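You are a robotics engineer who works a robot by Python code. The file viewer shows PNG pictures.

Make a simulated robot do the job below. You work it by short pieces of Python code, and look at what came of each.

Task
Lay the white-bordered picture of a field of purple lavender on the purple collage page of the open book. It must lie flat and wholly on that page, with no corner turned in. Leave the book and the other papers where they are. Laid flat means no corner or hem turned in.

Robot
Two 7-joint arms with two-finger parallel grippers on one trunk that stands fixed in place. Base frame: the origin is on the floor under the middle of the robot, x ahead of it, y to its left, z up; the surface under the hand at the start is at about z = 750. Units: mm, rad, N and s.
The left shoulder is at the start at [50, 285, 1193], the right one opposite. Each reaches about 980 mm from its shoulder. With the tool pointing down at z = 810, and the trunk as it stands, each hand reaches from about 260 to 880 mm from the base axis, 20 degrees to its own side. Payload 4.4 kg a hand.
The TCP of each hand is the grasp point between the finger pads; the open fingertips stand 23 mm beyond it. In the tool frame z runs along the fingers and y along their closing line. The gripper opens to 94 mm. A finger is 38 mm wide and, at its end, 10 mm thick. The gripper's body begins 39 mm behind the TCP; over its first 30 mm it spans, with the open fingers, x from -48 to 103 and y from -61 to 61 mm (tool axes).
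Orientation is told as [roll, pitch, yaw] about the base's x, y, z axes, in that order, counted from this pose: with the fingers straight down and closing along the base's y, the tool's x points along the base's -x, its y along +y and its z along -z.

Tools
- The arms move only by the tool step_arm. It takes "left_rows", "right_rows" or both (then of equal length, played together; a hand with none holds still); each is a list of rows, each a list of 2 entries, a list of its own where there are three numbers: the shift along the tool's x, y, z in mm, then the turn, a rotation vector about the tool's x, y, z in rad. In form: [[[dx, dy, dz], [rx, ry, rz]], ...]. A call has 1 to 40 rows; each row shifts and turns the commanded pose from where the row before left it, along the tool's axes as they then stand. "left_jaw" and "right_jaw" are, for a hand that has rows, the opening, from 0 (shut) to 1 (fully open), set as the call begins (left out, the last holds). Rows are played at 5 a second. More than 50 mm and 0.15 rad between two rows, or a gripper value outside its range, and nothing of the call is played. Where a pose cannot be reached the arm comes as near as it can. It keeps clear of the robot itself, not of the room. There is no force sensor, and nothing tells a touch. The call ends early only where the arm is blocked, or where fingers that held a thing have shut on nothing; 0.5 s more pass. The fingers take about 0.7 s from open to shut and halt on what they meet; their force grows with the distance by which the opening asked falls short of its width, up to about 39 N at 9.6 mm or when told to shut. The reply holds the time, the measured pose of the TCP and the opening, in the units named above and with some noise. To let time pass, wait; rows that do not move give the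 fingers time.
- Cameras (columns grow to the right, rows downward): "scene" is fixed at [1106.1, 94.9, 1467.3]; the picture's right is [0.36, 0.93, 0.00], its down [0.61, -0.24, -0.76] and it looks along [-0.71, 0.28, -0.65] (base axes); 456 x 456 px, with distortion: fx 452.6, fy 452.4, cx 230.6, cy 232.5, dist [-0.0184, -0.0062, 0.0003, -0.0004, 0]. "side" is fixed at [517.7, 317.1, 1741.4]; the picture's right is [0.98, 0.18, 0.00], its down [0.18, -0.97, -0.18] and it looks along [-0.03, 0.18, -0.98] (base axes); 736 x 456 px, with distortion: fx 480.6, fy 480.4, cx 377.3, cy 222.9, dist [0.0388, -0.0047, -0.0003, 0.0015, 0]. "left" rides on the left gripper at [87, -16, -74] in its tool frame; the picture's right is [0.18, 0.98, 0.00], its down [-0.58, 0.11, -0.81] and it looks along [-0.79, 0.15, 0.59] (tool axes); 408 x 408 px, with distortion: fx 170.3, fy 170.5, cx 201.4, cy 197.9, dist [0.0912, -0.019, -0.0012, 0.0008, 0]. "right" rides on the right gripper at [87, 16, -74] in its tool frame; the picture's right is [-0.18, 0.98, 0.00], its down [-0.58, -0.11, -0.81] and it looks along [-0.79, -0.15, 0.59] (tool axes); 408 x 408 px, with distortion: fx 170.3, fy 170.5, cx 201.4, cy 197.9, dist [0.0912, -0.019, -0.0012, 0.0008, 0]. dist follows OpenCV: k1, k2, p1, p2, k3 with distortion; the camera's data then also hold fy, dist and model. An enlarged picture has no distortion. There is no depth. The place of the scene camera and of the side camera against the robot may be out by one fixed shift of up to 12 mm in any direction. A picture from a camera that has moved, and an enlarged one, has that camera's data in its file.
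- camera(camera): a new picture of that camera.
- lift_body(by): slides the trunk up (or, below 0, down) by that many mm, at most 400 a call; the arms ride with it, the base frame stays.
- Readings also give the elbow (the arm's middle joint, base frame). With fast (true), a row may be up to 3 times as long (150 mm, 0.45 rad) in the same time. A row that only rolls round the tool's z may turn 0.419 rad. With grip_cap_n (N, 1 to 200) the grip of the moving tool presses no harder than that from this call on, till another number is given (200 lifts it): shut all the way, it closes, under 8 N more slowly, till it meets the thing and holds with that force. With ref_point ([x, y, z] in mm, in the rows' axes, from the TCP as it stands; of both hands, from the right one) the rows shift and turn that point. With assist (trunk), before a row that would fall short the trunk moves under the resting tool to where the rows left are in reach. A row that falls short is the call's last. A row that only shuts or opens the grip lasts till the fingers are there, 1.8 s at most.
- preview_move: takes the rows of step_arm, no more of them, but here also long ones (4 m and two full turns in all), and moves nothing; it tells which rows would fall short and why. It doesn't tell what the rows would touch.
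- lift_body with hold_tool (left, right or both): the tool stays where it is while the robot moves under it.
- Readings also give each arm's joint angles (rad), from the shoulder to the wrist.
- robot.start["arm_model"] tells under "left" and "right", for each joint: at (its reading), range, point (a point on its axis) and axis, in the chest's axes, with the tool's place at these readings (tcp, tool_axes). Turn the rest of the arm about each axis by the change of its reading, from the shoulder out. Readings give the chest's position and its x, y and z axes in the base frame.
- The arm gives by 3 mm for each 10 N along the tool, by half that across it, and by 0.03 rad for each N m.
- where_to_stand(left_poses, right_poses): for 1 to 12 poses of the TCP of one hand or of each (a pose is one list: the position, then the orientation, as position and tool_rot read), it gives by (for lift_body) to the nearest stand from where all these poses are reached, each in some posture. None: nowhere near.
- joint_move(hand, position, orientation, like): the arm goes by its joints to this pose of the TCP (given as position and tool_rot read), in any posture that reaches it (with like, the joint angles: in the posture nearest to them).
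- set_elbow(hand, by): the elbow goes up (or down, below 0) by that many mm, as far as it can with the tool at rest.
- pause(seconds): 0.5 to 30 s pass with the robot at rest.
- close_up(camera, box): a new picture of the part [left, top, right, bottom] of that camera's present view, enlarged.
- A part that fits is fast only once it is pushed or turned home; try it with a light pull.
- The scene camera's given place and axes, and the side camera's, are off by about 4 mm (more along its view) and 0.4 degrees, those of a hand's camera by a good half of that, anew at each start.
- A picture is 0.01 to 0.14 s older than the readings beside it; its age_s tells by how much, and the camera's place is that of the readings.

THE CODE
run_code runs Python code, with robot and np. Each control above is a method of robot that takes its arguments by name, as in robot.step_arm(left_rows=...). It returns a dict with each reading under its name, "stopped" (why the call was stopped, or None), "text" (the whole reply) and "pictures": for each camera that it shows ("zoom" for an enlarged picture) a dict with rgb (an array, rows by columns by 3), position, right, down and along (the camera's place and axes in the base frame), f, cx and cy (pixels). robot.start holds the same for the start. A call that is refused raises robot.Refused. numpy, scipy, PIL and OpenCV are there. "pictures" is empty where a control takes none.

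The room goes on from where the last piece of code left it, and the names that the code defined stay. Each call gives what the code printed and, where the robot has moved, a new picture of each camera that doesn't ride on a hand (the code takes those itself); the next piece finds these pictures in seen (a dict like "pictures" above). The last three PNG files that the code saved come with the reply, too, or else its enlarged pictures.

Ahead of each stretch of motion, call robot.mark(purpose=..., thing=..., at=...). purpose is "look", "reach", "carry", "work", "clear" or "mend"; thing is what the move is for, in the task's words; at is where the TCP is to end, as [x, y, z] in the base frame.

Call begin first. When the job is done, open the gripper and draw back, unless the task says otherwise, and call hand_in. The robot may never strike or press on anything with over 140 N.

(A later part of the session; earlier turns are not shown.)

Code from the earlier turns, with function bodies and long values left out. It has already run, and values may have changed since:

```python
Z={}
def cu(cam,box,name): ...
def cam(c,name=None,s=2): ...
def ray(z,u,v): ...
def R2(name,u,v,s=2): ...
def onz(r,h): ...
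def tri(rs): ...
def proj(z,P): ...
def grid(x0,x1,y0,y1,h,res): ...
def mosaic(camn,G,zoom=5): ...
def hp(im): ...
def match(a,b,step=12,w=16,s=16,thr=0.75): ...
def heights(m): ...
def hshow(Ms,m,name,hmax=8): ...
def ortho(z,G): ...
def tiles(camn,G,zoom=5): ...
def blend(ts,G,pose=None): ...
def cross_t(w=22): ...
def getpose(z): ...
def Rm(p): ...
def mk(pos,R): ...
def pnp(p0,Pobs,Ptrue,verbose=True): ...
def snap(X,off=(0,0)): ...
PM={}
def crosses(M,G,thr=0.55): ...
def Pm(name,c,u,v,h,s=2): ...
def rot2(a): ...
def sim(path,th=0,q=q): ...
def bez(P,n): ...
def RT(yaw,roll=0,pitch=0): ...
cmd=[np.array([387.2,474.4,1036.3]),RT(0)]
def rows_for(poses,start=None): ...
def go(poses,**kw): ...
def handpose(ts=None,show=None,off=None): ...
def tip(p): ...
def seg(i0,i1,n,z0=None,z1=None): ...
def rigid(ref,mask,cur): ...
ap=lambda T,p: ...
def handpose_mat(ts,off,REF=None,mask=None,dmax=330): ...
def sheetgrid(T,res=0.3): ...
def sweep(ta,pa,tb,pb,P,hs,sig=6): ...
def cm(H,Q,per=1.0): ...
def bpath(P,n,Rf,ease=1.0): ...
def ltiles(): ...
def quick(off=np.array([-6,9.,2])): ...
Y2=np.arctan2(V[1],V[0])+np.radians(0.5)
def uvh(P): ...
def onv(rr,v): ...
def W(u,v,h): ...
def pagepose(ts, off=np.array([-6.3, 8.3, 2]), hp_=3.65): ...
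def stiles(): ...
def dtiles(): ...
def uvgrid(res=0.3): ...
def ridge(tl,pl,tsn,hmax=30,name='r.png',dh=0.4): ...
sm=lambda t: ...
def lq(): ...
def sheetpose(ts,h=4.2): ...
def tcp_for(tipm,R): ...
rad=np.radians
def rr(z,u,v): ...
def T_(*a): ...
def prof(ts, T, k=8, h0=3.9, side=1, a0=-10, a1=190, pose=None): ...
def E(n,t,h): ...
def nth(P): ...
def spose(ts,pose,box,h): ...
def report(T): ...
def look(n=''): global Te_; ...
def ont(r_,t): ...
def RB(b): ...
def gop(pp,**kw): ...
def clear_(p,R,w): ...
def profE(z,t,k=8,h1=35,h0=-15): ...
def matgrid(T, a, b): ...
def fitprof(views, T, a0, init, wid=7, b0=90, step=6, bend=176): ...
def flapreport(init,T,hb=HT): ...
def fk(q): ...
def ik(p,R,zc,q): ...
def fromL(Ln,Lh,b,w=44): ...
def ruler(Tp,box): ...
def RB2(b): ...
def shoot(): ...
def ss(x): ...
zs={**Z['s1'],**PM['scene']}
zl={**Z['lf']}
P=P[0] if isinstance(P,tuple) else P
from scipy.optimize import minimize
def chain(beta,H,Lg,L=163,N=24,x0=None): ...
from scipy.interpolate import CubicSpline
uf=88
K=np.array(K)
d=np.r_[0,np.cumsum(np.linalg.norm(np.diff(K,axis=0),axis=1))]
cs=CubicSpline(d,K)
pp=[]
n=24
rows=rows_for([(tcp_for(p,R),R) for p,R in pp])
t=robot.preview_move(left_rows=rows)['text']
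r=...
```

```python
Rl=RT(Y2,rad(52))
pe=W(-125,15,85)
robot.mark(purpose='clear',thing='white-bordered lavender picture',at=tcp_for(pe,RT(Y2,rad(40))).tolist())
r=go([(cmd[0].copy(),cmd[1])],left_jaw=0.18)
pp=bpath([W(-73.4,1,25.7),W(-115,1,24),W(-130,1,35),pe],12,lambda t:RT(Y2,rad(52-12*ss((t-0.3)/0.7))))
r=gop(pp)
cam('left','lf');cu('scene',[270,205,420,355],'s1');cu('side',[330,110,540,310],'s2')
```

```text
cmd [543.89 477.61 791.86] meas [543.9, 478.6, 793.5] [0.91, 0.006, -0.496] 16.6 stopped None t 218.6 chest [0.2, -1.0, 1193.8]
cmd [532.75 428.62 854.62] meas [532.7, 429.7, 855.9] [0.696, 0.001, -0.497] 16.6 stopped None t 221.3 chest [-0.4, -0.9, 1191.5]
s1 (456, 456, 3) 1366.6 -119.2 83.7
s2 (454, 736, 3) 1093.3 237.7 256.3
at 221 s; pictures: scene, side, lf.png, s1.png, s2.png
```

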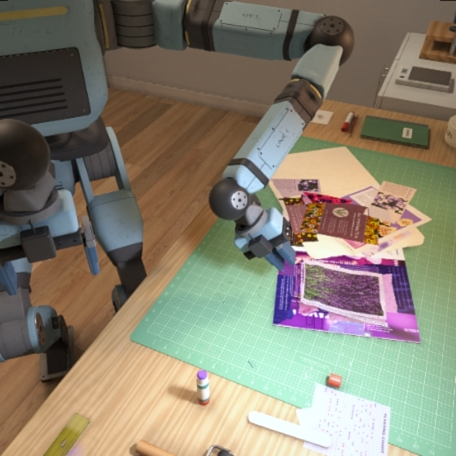

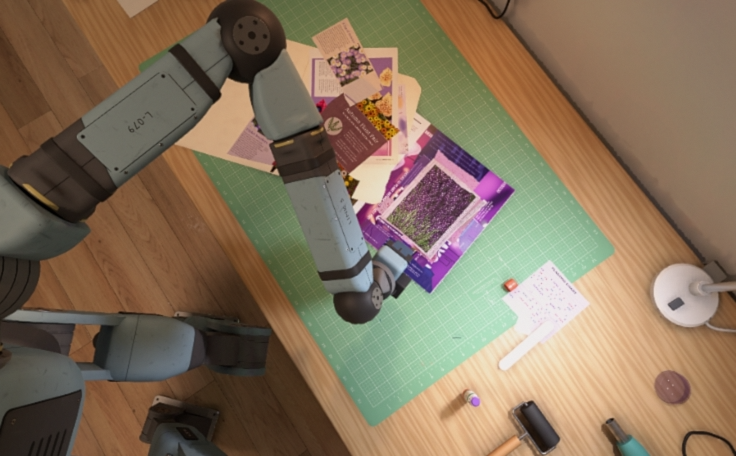

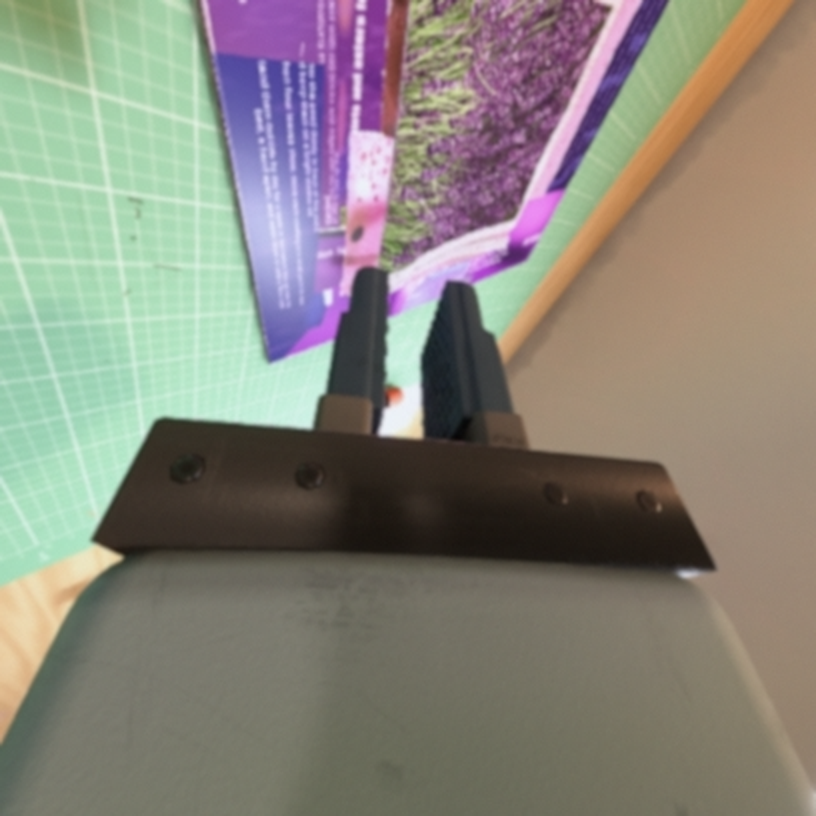

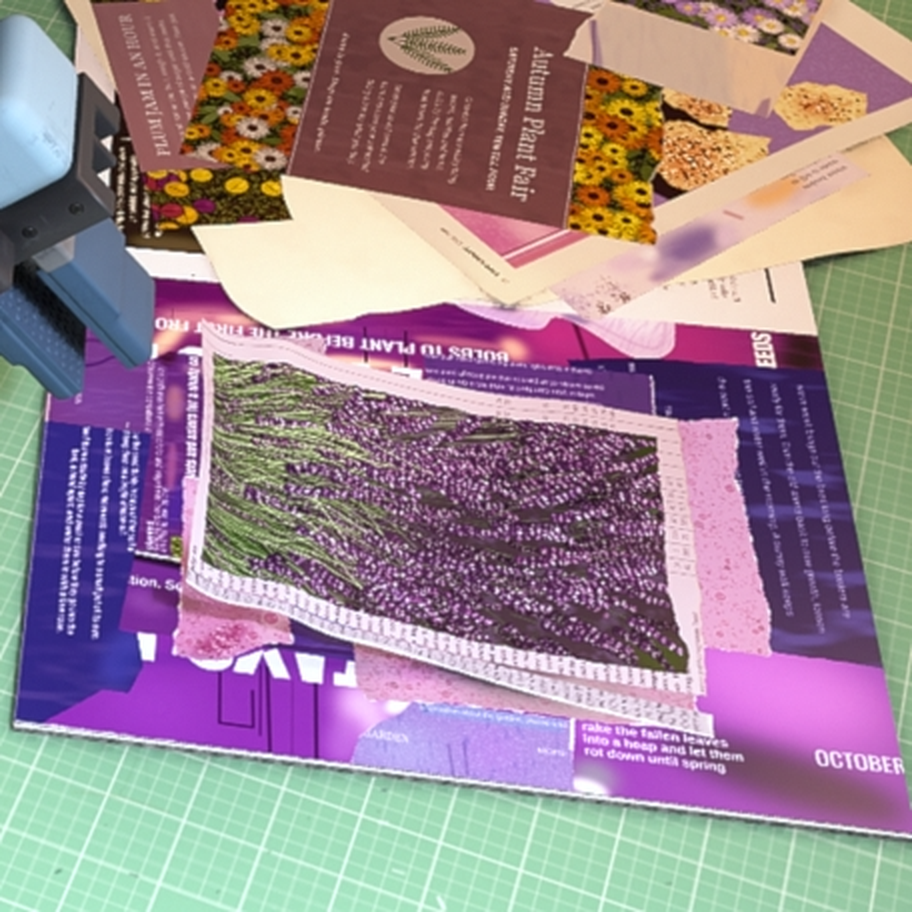

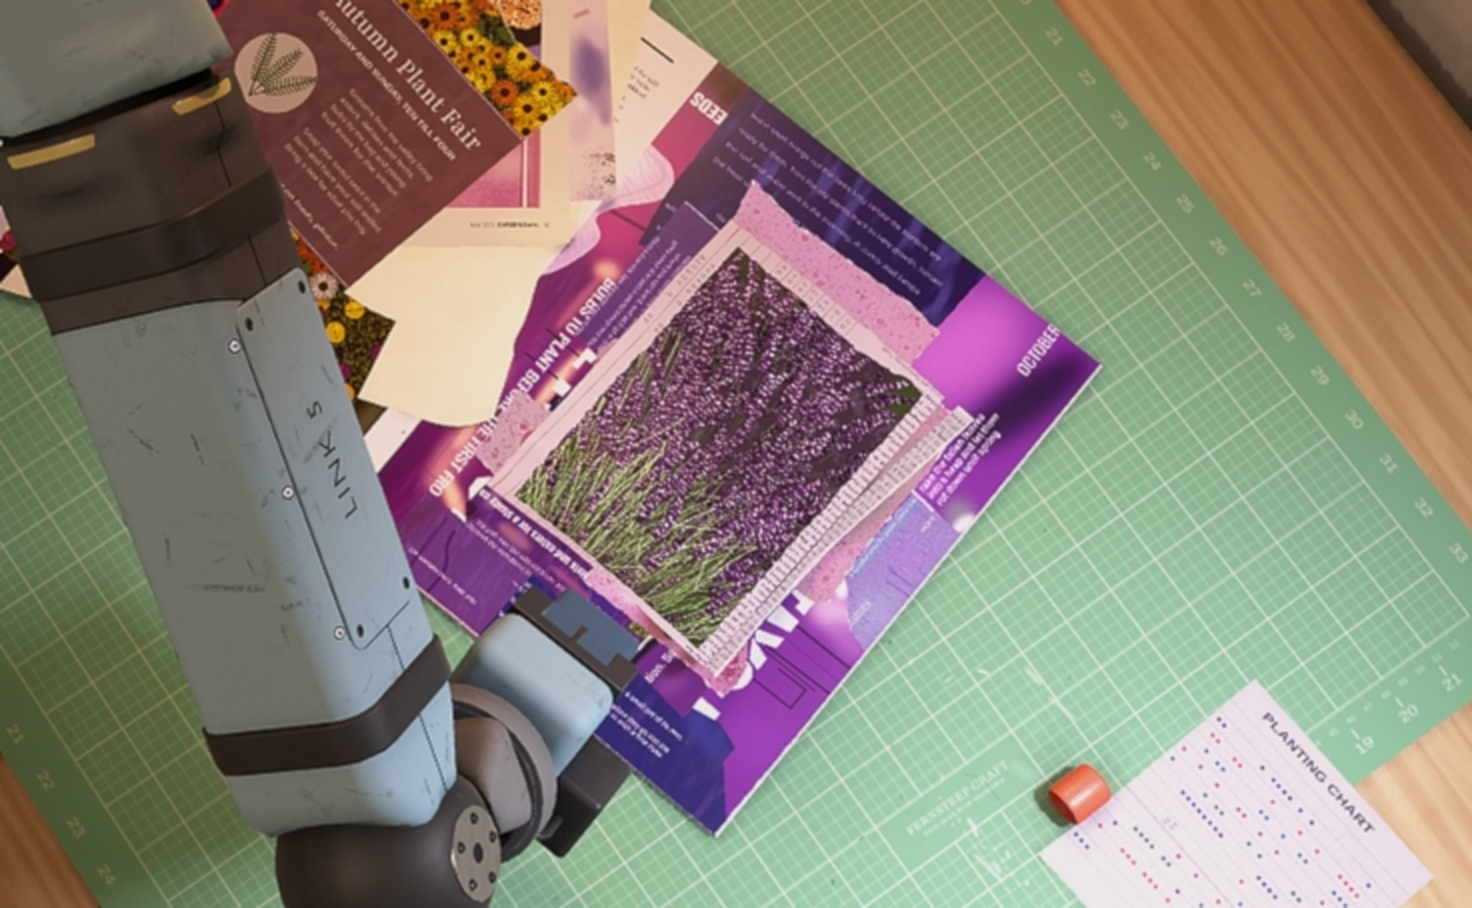

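```python
dt=dtiles();st=stiles()
Hh,Qq=ridge(dt,PM['side'],st,hmax=40)
cu('scene',[290,250,370,330],'s1');cu('left',[160,0,320,170],'l1')
```

```text
s1 (456, 456, 3) 2565.6 -336.8 -98.9
l1 (408, 408, 3) 447.0 108.2 478.0
at 221 s; pictures: r.png, s1.png, l1.png
```

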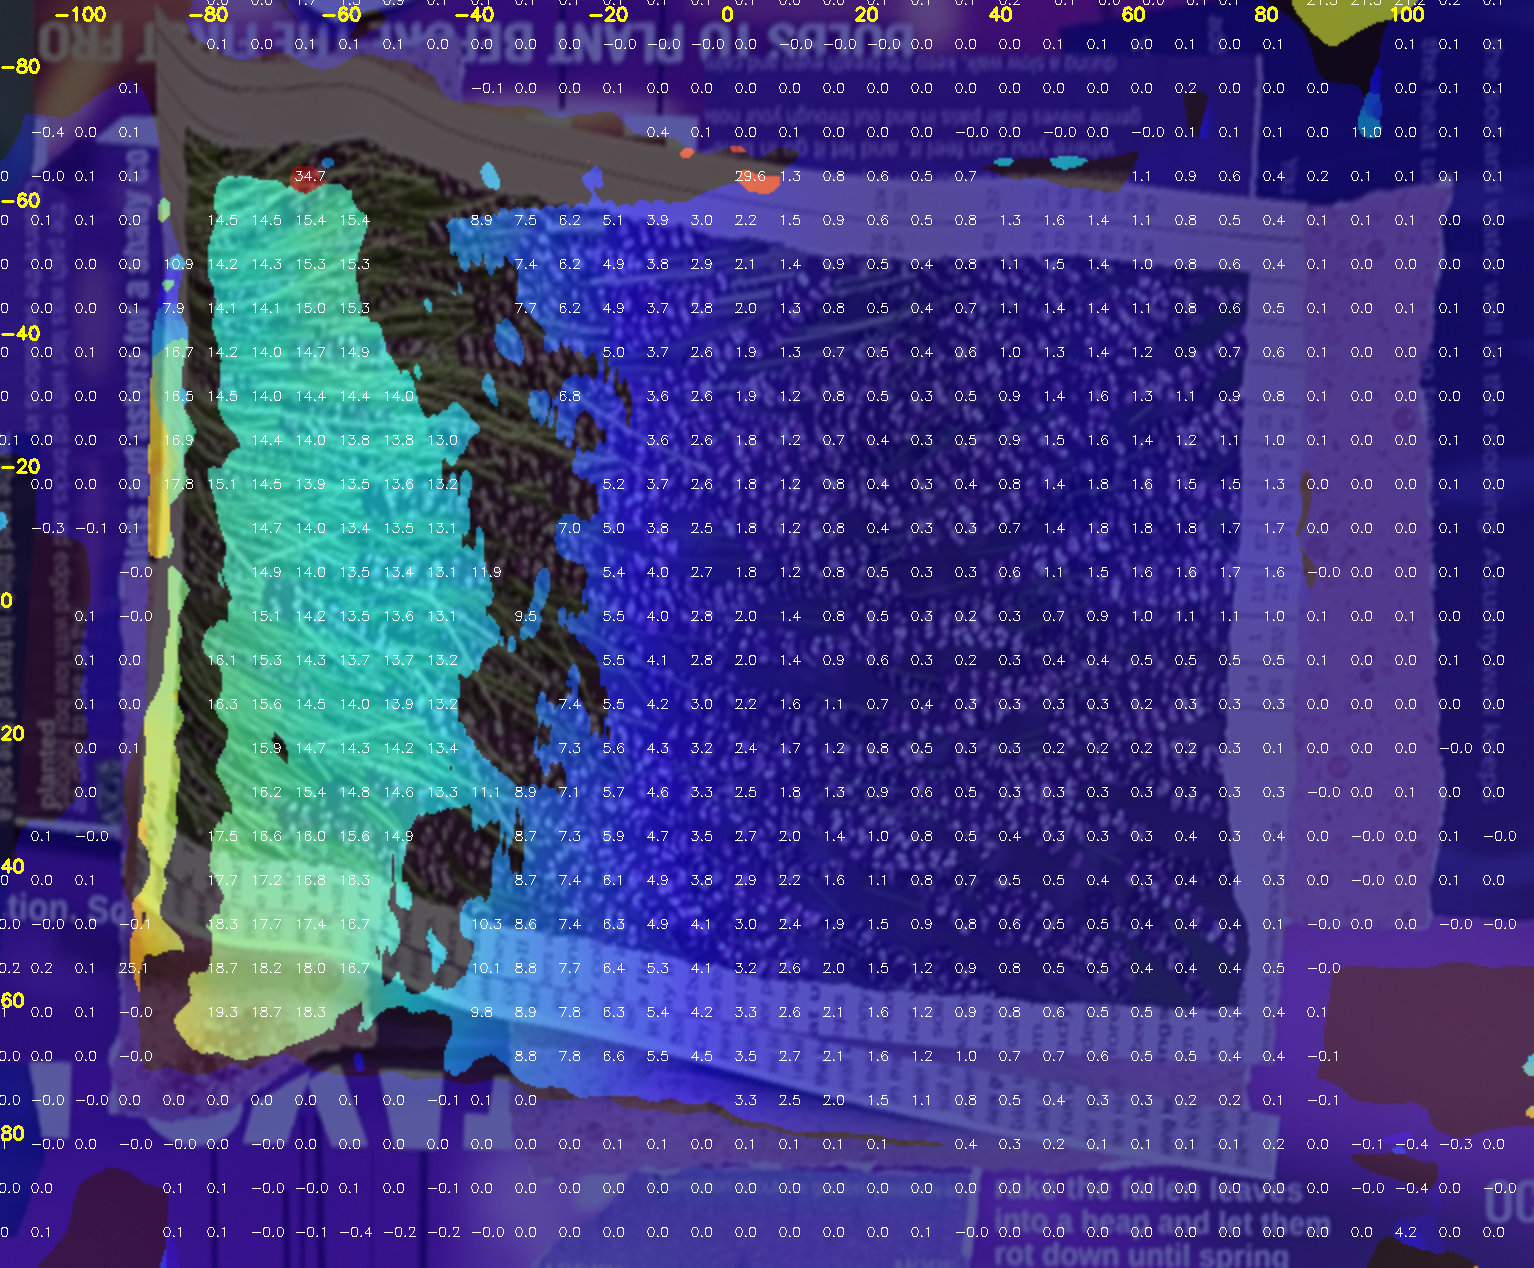

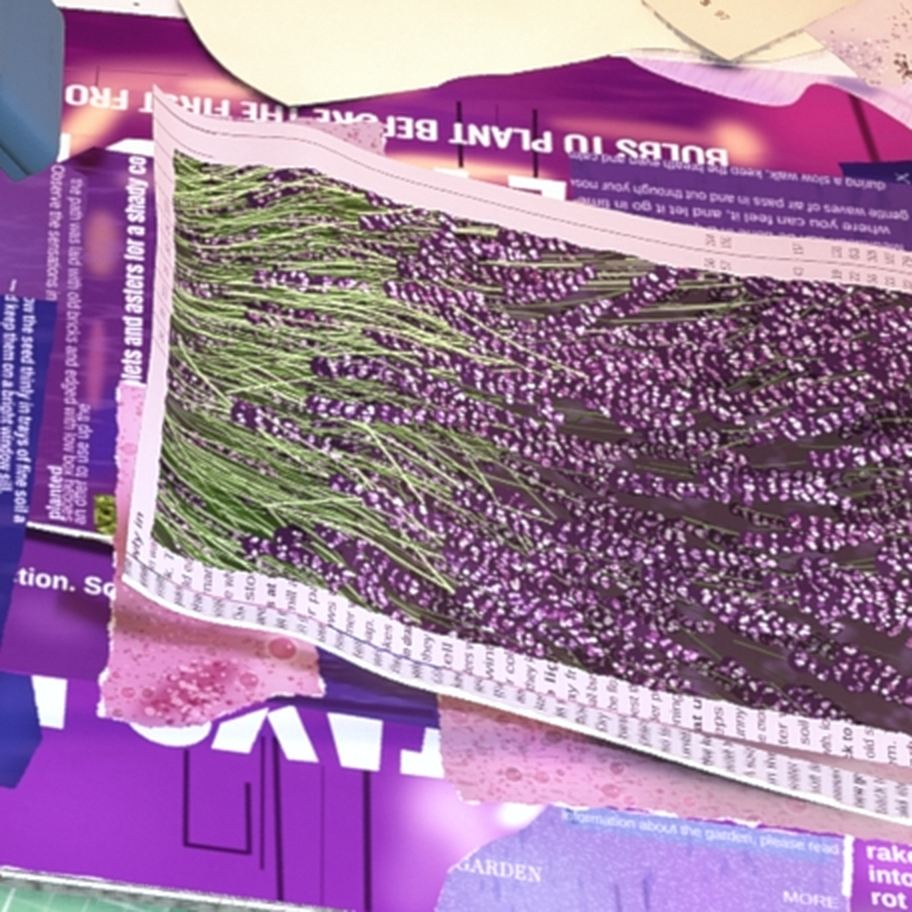

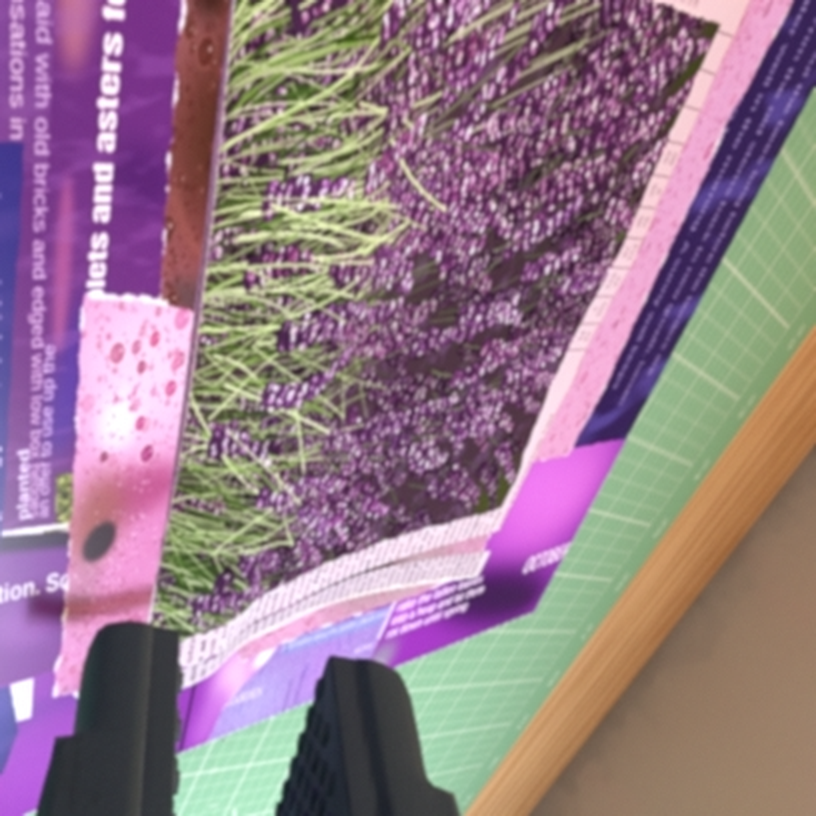

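```python
def profs(Hh,Qq):
    us=np.arange(-86,40,6)
    print('u    ',' '.join('%5d'%u for u in us))
    for v in (-50,-25,0,25,50):
        i=int((v+90)/0.3)
        print('v%4d'%v,' '.join('%5.1f'%Hh[i,int((u+110)/0.3)] if Qq[i,int((u+110)/0.3)]>0.6 else '    -' for u in us))
profs(Hh,Qq);H_a=(Hh,Qq)
robot.pause(seconds=4)
dt=dtiles();st=stiles()
Hh,Qq=ridge(dt,PM['side'],st,hmax=30);profs(Hh,Qq)
import os;os.remove('r.png')
```

```text
u       -86   -80   -74   -68   -62   -56   -50   -44   -38   -32   -26   -20   -14    -8    -2     4    10    16    22    28    34
v -50   0.1     -  14.1  14.5  15.4     -     -     -   9.1   7.7   6.6   5.6   4.3   3.4   2.6   1.9   1.3   0.9   0.5   0.4   0.7
v -25  22.1  15.6  14.5  14.2  14.0  13.9  13.9  13.0  11.4   9.6   7.2   5.6   4.3   3.2   2.2   1.6   1.1   0.7   0.4   0.3   0.5
v   0     -  16.6  15.3  14.7  13.9  13.5  13.5  13.2  12.0     -   7.9   6.1   4.6   3.5   2.4   1.8   1.2   0.8   0.5   0.3   0.3
v  25  20.5     -  16.4  15.7  14.7  14.5  14.3  13.5  11.5   9.5   7.8   6.2   4.9   3.8   2.9   2.2   1.6   1.2   0.8   0.6   0.4
v  50  21.6  19.0  18.0  17.8  17.4  16.4  15.1  12.7  10.3   8.8   7.9   6.7   5.5   4.5   3.7   2.9   2.3   1.8   1.5   1.0   0.8
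u       -86   -80   -74   -68   -62   -56   -50   -44   -38   -32   -26   -20   -14    -8    -2     4    10    16    22    28    34
v -50   0.1     -  14.1  14.5  15.4     -     -     -   9.1   7.7   6.6   5.6   4.3   3.4   2.6   1.9   1.3   0.9   0.5   0.4   0.7
v -25  22.1  15.5  14.5  14.2  14.0  13.9  13.9  13.0  11.4   9.6   7.2   5.6   4.3   3.2   2.2   1.6   1.1   0.7   0.4   0.3   0.5
v   0     -  16.6  15.3  14.7  13.9  13.5  13.5  13.2  12.0     -   7.9   6.1   4.6   3.5   2.4   1.8   1.2   0.8   0.5   0.3   0.3
v  25  20.5     -  16.4  15.7  14.7  14.5  14.3  13.5  11.5     -   7.8   6.2   4.9   3.8   2.9   2.2   1.6   1.2   0.8   0.6   0.4
v  50  21.6     -  18.0  17.8  17.4  16.4  15.1  12.7  10.3   8.8   7.9   6.7   5.5   4.5   3.7   2.9   2.3   1.8   1.5   1.0   0.8
at 225 s; pictures: scene, side, 536_zoom.png, 537_zoom.png, 538_zoom.png
```

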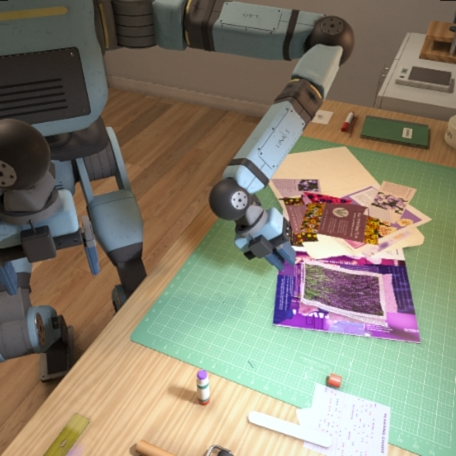

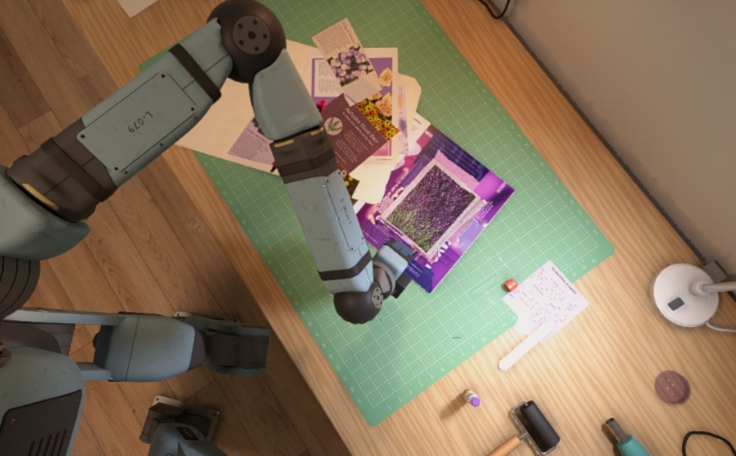

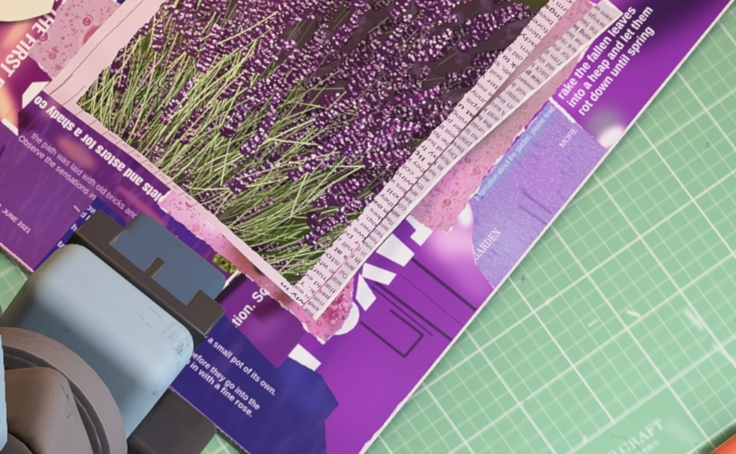

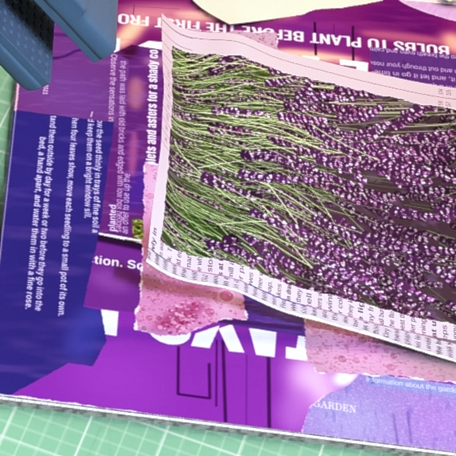

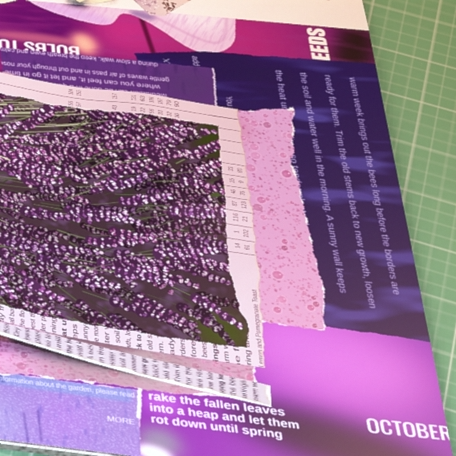

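```python
Y3=Y2+rad(90)
pf=W(-64,3,6.8)
def Rf(t): return RT(Y2+rad(90)*np.clip(t,0,1),rad(40)*(1-np.clip(t,0,1)))
pp=[]
n=28
for i in range(1,n+1):
    s=ss(i/17);sz=ss((i-8)/20)
    p=pe+(pf-pe)*[s,s,0]+(pf-pe)*[0,0,1-(1-sz)**1.25]
    pp.append((p,Rf(0.7*s+0.3*min(1,i/17))))
print(np.array([uvh(p) for p,R in pp]).round(1)[10:])
rows=rows_for([(tcp_for(p,R),R) for p,R in pp])
print(max(np.linalg.norm(r[0]) for r in rows),max(np.linalg.norm(r[1]) for r in rows))
t=robot.preview_move(left_rows=rows)['text'];print(t)
if t.startswith('every row'):
    robot.mark(purpose='work',thing='white-bordered lavender picture',at=tcp_for(*pp[-1]).tolist())
    r=gop(pp,left_jaw=0.85)
    cam('left','lf');cu('scene',[270,220,410,360],'s1')
```

```text
[[-81.4   6.4  79.1]
 [-76.7   5.5  75. ]
 [-72.5   4.7  70. ]
 [-69.    4.   64.5]
 [-66.3   3.5  58.5]
 [-64.6   3.1  52.3]
 [-64.    3.   45.9]
 [-64.    3.   39.7]
 [-64.    3.   33.7]
 [-64.    3.   28. ]
 [-64.    3.   22.9]
 [-64.    3.   18.3]
 [-64.    3.   14.5]
 [-64.    3.   11.4]
 [-64.    3.    9.2]
 [-64.    3.    7.7]
 [-64.    3.    7. ]
 [-64.    3.    6.8]]
7.073784406031341 0.1363678285923149
every row is in reach
cmd [558.83 500.8  781.8 ] meas [557.8, 501.6, 782.1] [0.0, 0.0, 1.078] 80.1 stopped None t 231.3 chest [0.2, 0.4, 1193.1]
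s1 (456, 456, 3) 1464.6 -127.7 40.9
at 231 s; pictures: scene, side, lf.png, s1.png
```

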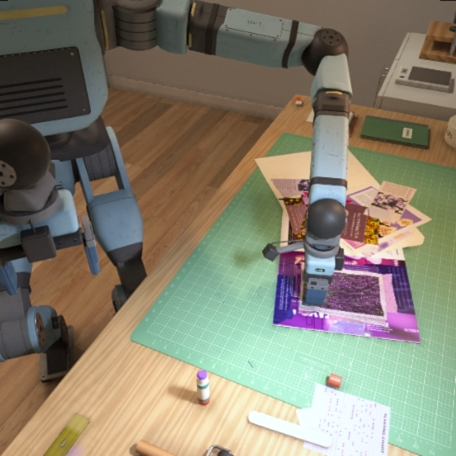

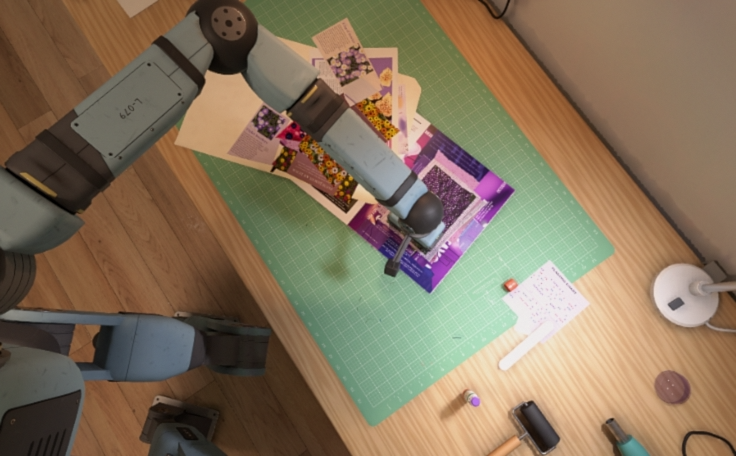

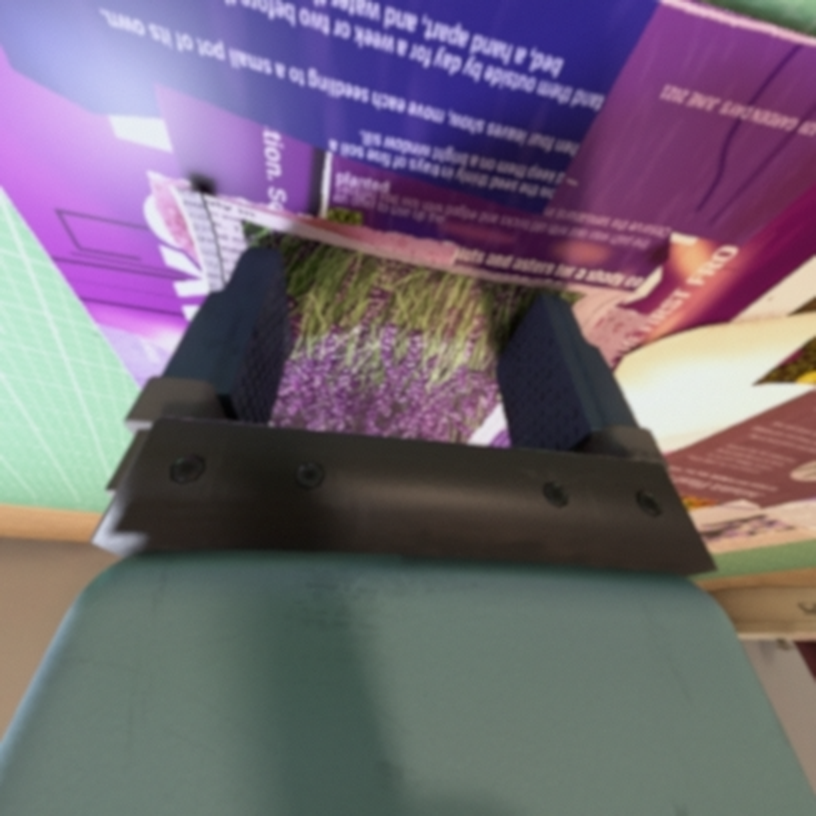

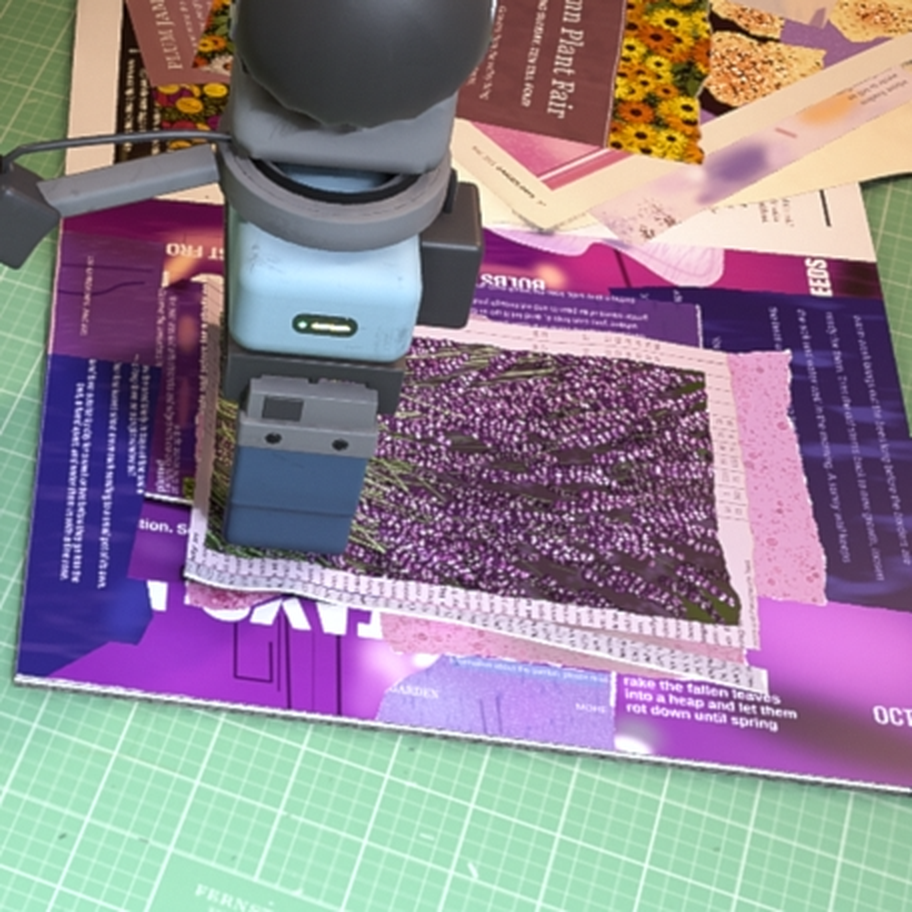

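```python
dt=dtiles();st=stiles()
Hh,Qq=ridge(dt,PM['side'],st,hmax=20);profs(Hh,Qq)
cu('scene',[290,275,350,335],'s1')
```

```text
u       -86   -80   -74   -68   -62   -56   -50   -44   -38   -32   -26   -20   -14    -8    -2     4    10    16    22    28    34
v -50   3.2     -     -     -     -     -     -     -     -     -     -     -     -   4.4     -     -     -     -     -     -   0.9
v -25   3.7     -     -     -     -  14.3  14.1  12.7  11.6   6.1     -     -     -     -     -     -     -     -     -   0.3   0.5
v   0     -     -     -     -     -     -     -     -     -     -     -     -     -     -     -     -     -     -     -     -   0.3
v  25   3.1     -     -     -     -     -     -     -     -     -     -     -     -     -     -     -     -   0.3   0.2   0.2   0.2
v  50   2.5     -     -     -     -     -     -     -     -     -     -     -   0.6   0.6   0.5   0.4   0.4   0.4   0.3   0.3   0.3
s1 (456, 456, 3) 3422.0 -449.2 -321.5
at 231 s; pictures: r.png, s1.png
```

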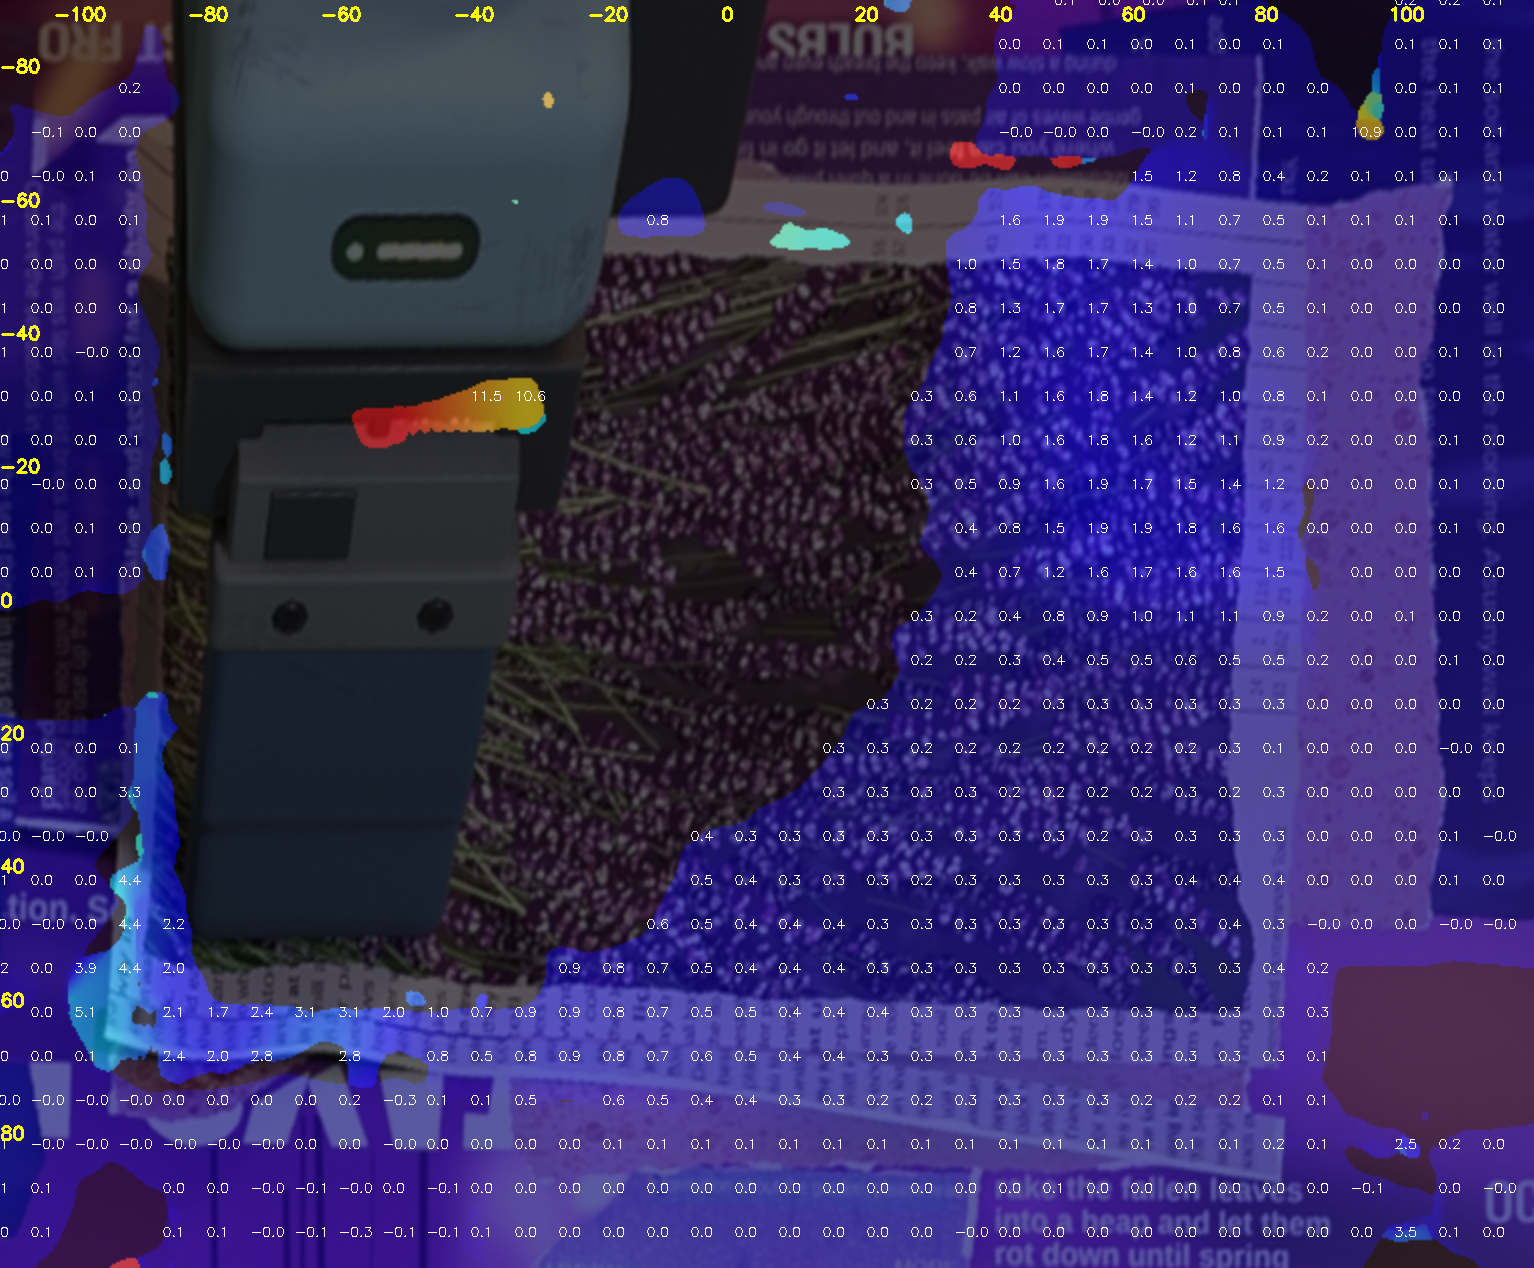

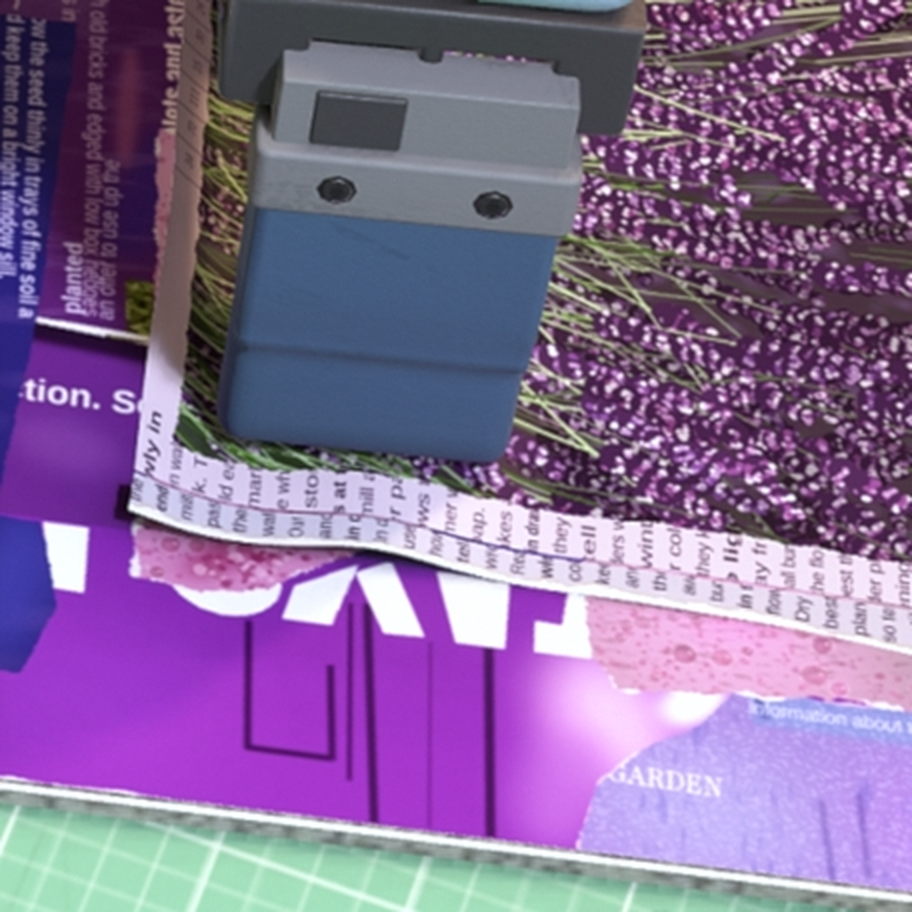

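```python
R3=RT(Y3)
robot.mark(purpose='work',thing='white-bordered lavender picture',at=tcp_for(W(-64,3,5.4),R3).tolist())
r=gop([(W(-64,3,h),R3) for h in (6.3,5.7,5.4,5.4)])
cu('scene',[290,275,350,335],'s0')
robot.mark(purpose='clear',thing='white-bordered lavender picture',at=tcp_for(W(-60,10,50),R3).tolist())
r=gop(bpath([W(-64,3,5.4),W(-64,3,15),W(-64,3,35),W(-60,10,50)],9,lambda t:R3))
dt=dtiles();st=stiles()
Hh,Qq=ridge(dt,PM['side'],st,hmax=26);profs(Hh,Qq)
cu('scene',[290,275,350,335],'s1')
```

```text
cmd [558.83 500.8  780.4 ] meas [558.5, 501.4, 781.2] [0.0, 0.0, 1.078] 80.1 stopped None t 232.2 chest [0.2, 0.4, 1193.1]
s0 (456, 456, 3) 3422.0 -449.2 -321.5
cmd [566.89 500.91 825.  ] meas [565.4, 500.4, 825.9] [0.0, 0.0, 1.078] 80.1 stopped None t 234.4 chest [0.2, 0.4, 1193.1]
u       -86   -80   -74   -68   -62   -56   -50   -44   -38   -32   -26   -20   -14    -8    -2     4    10    16    22    28    34
v -50   2.8   1.6   1.7     -     -     -     -     -     -     -     -     -     -     -     -     -     -     -     -     -     -
v -25   3.1   1.3   1.2     -  14.0     -     -  21.3  21.4     -     -     -     -     -     -     -     -     -     -     -     -
v   0   2.6   1.3     -     -     -     -     -     -     -     -     -     -     -     -     -     -     -     -     -     -     -
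v  25   2.6   1.0   0.8     -     -     -     -     -     -     -     -     -     -     -     -     -     -     -     -     -     -
v  50   1.7   0.9   1.2   1.8     -     -     -     -     -     -     -     -     -     -     -     -   0.4   0.3   0.3   0.2   0.2
s1 (456, 456, 3) 3422.0 -449.2 -321.5
at 234 s; pictures: scene, side, s0.png, r.png, s1.png
```

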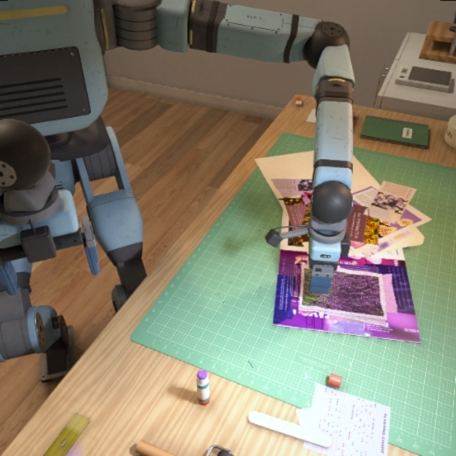

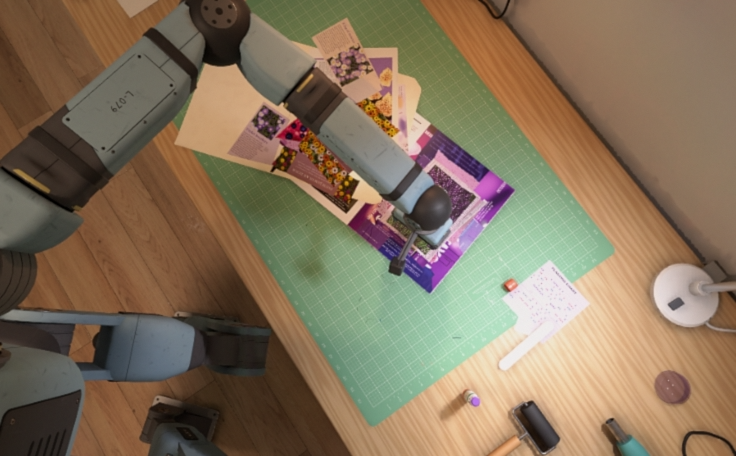

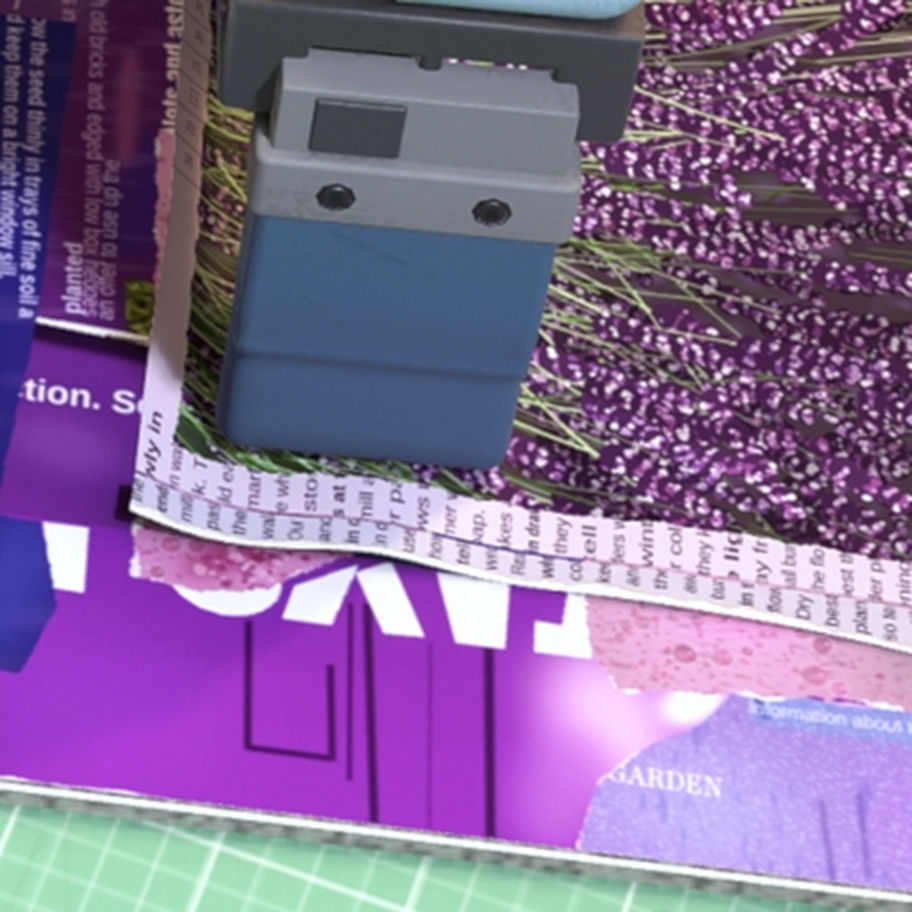

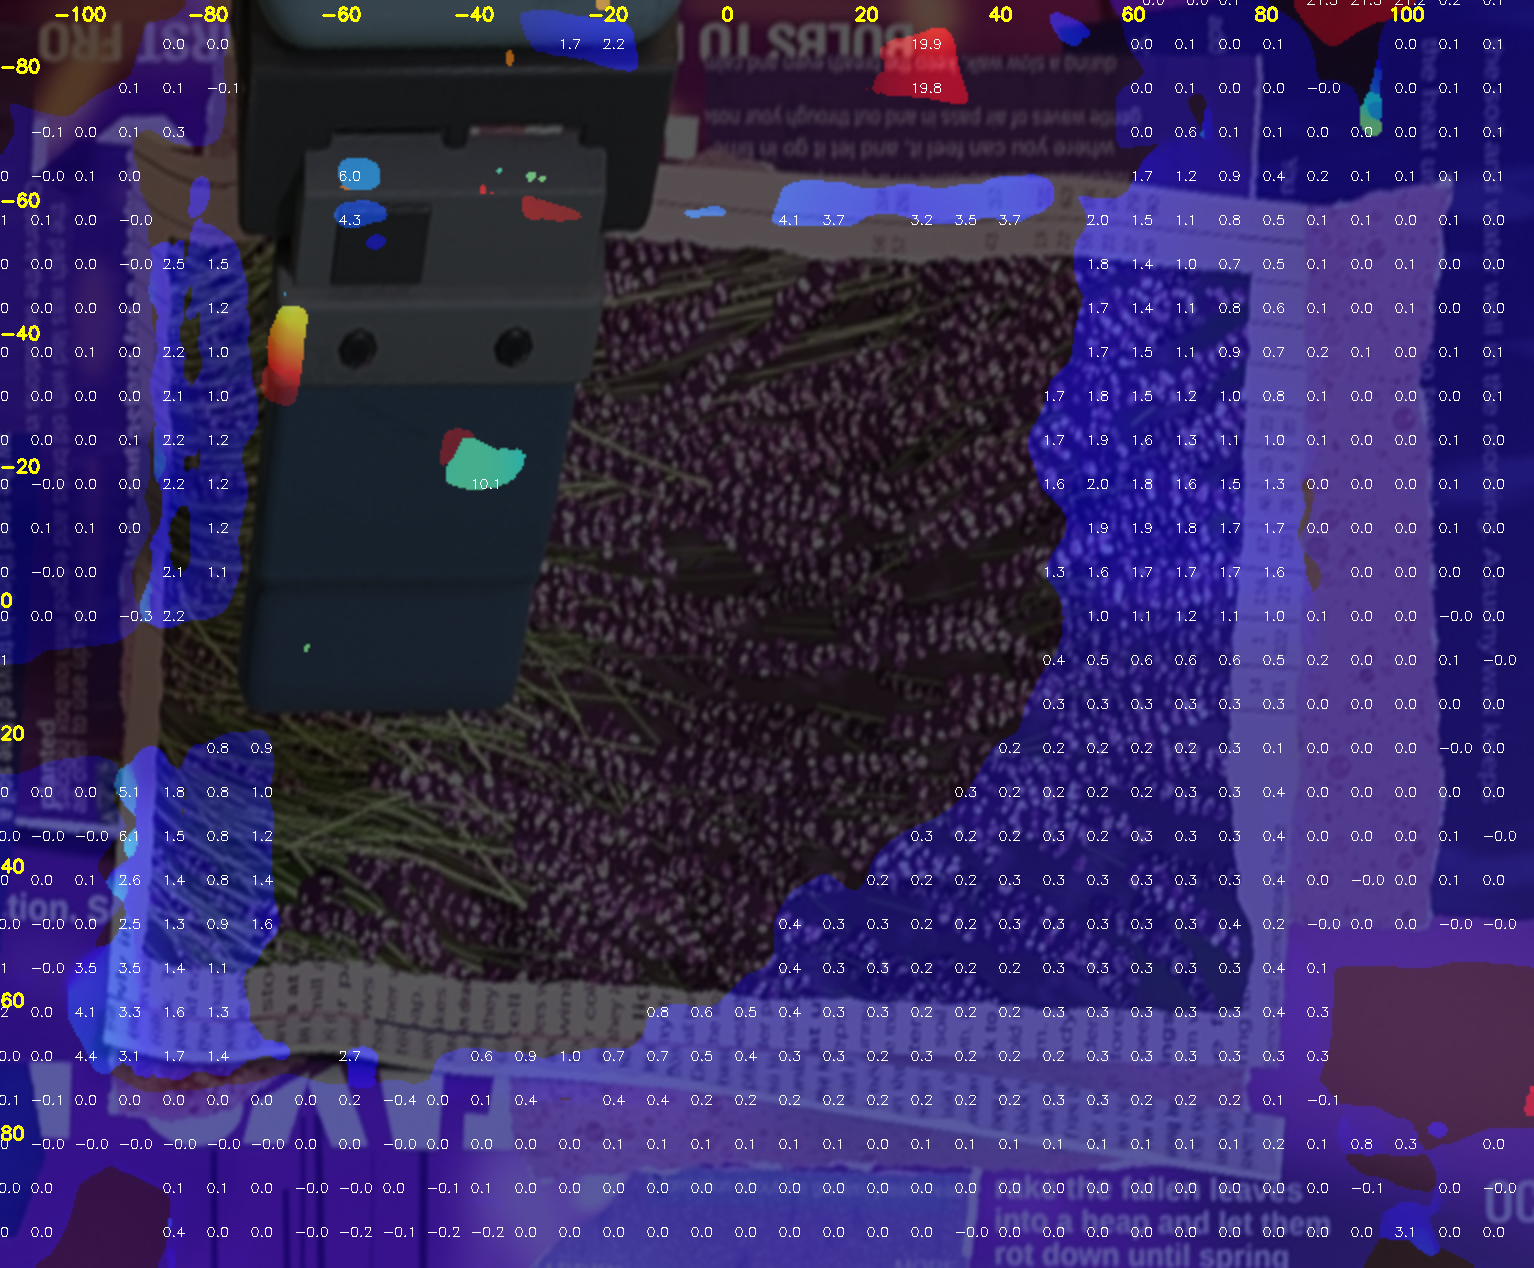

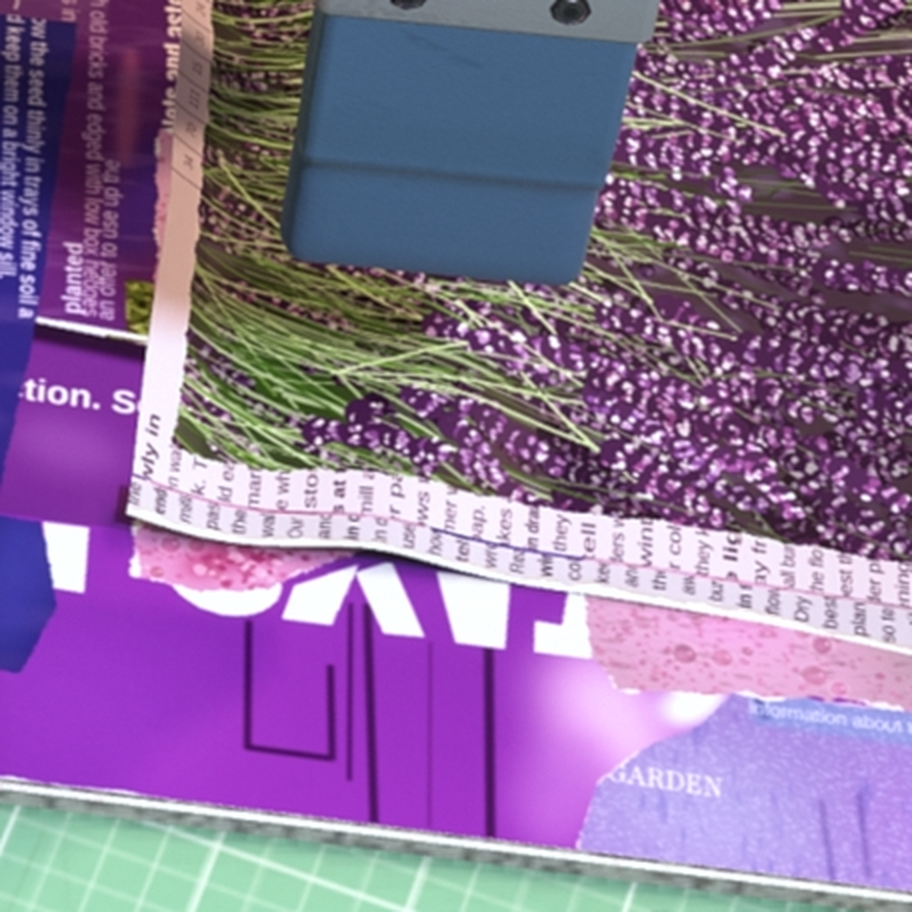

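```python
cu('side',[450,247,572,323],'c1');cu('scene',[296,343,372,419],'c2')
print([k for k in Z.keys()])
```

```text
c1 (454, 736, 3) 2876.2 -426.7 -143.4
c2 (456, 456, 3) 2684.5 -388.3 -656.6
['a', 'b', 'c', 'left', 'right', 'd', 'e', 'f', 'g', 'h', 'i', 'j', 'z0', 'z1', 'z2', 'fing', 'fing2', 'fo1', 'fo2', 'l1', 's1', 'fc', 'fc2', 's2', 's0', 'l0', 'sc', 'sd', 'lf', 's3', 'c1', 'c2']
at 234 s; pictures: c1.png, c2.png
```

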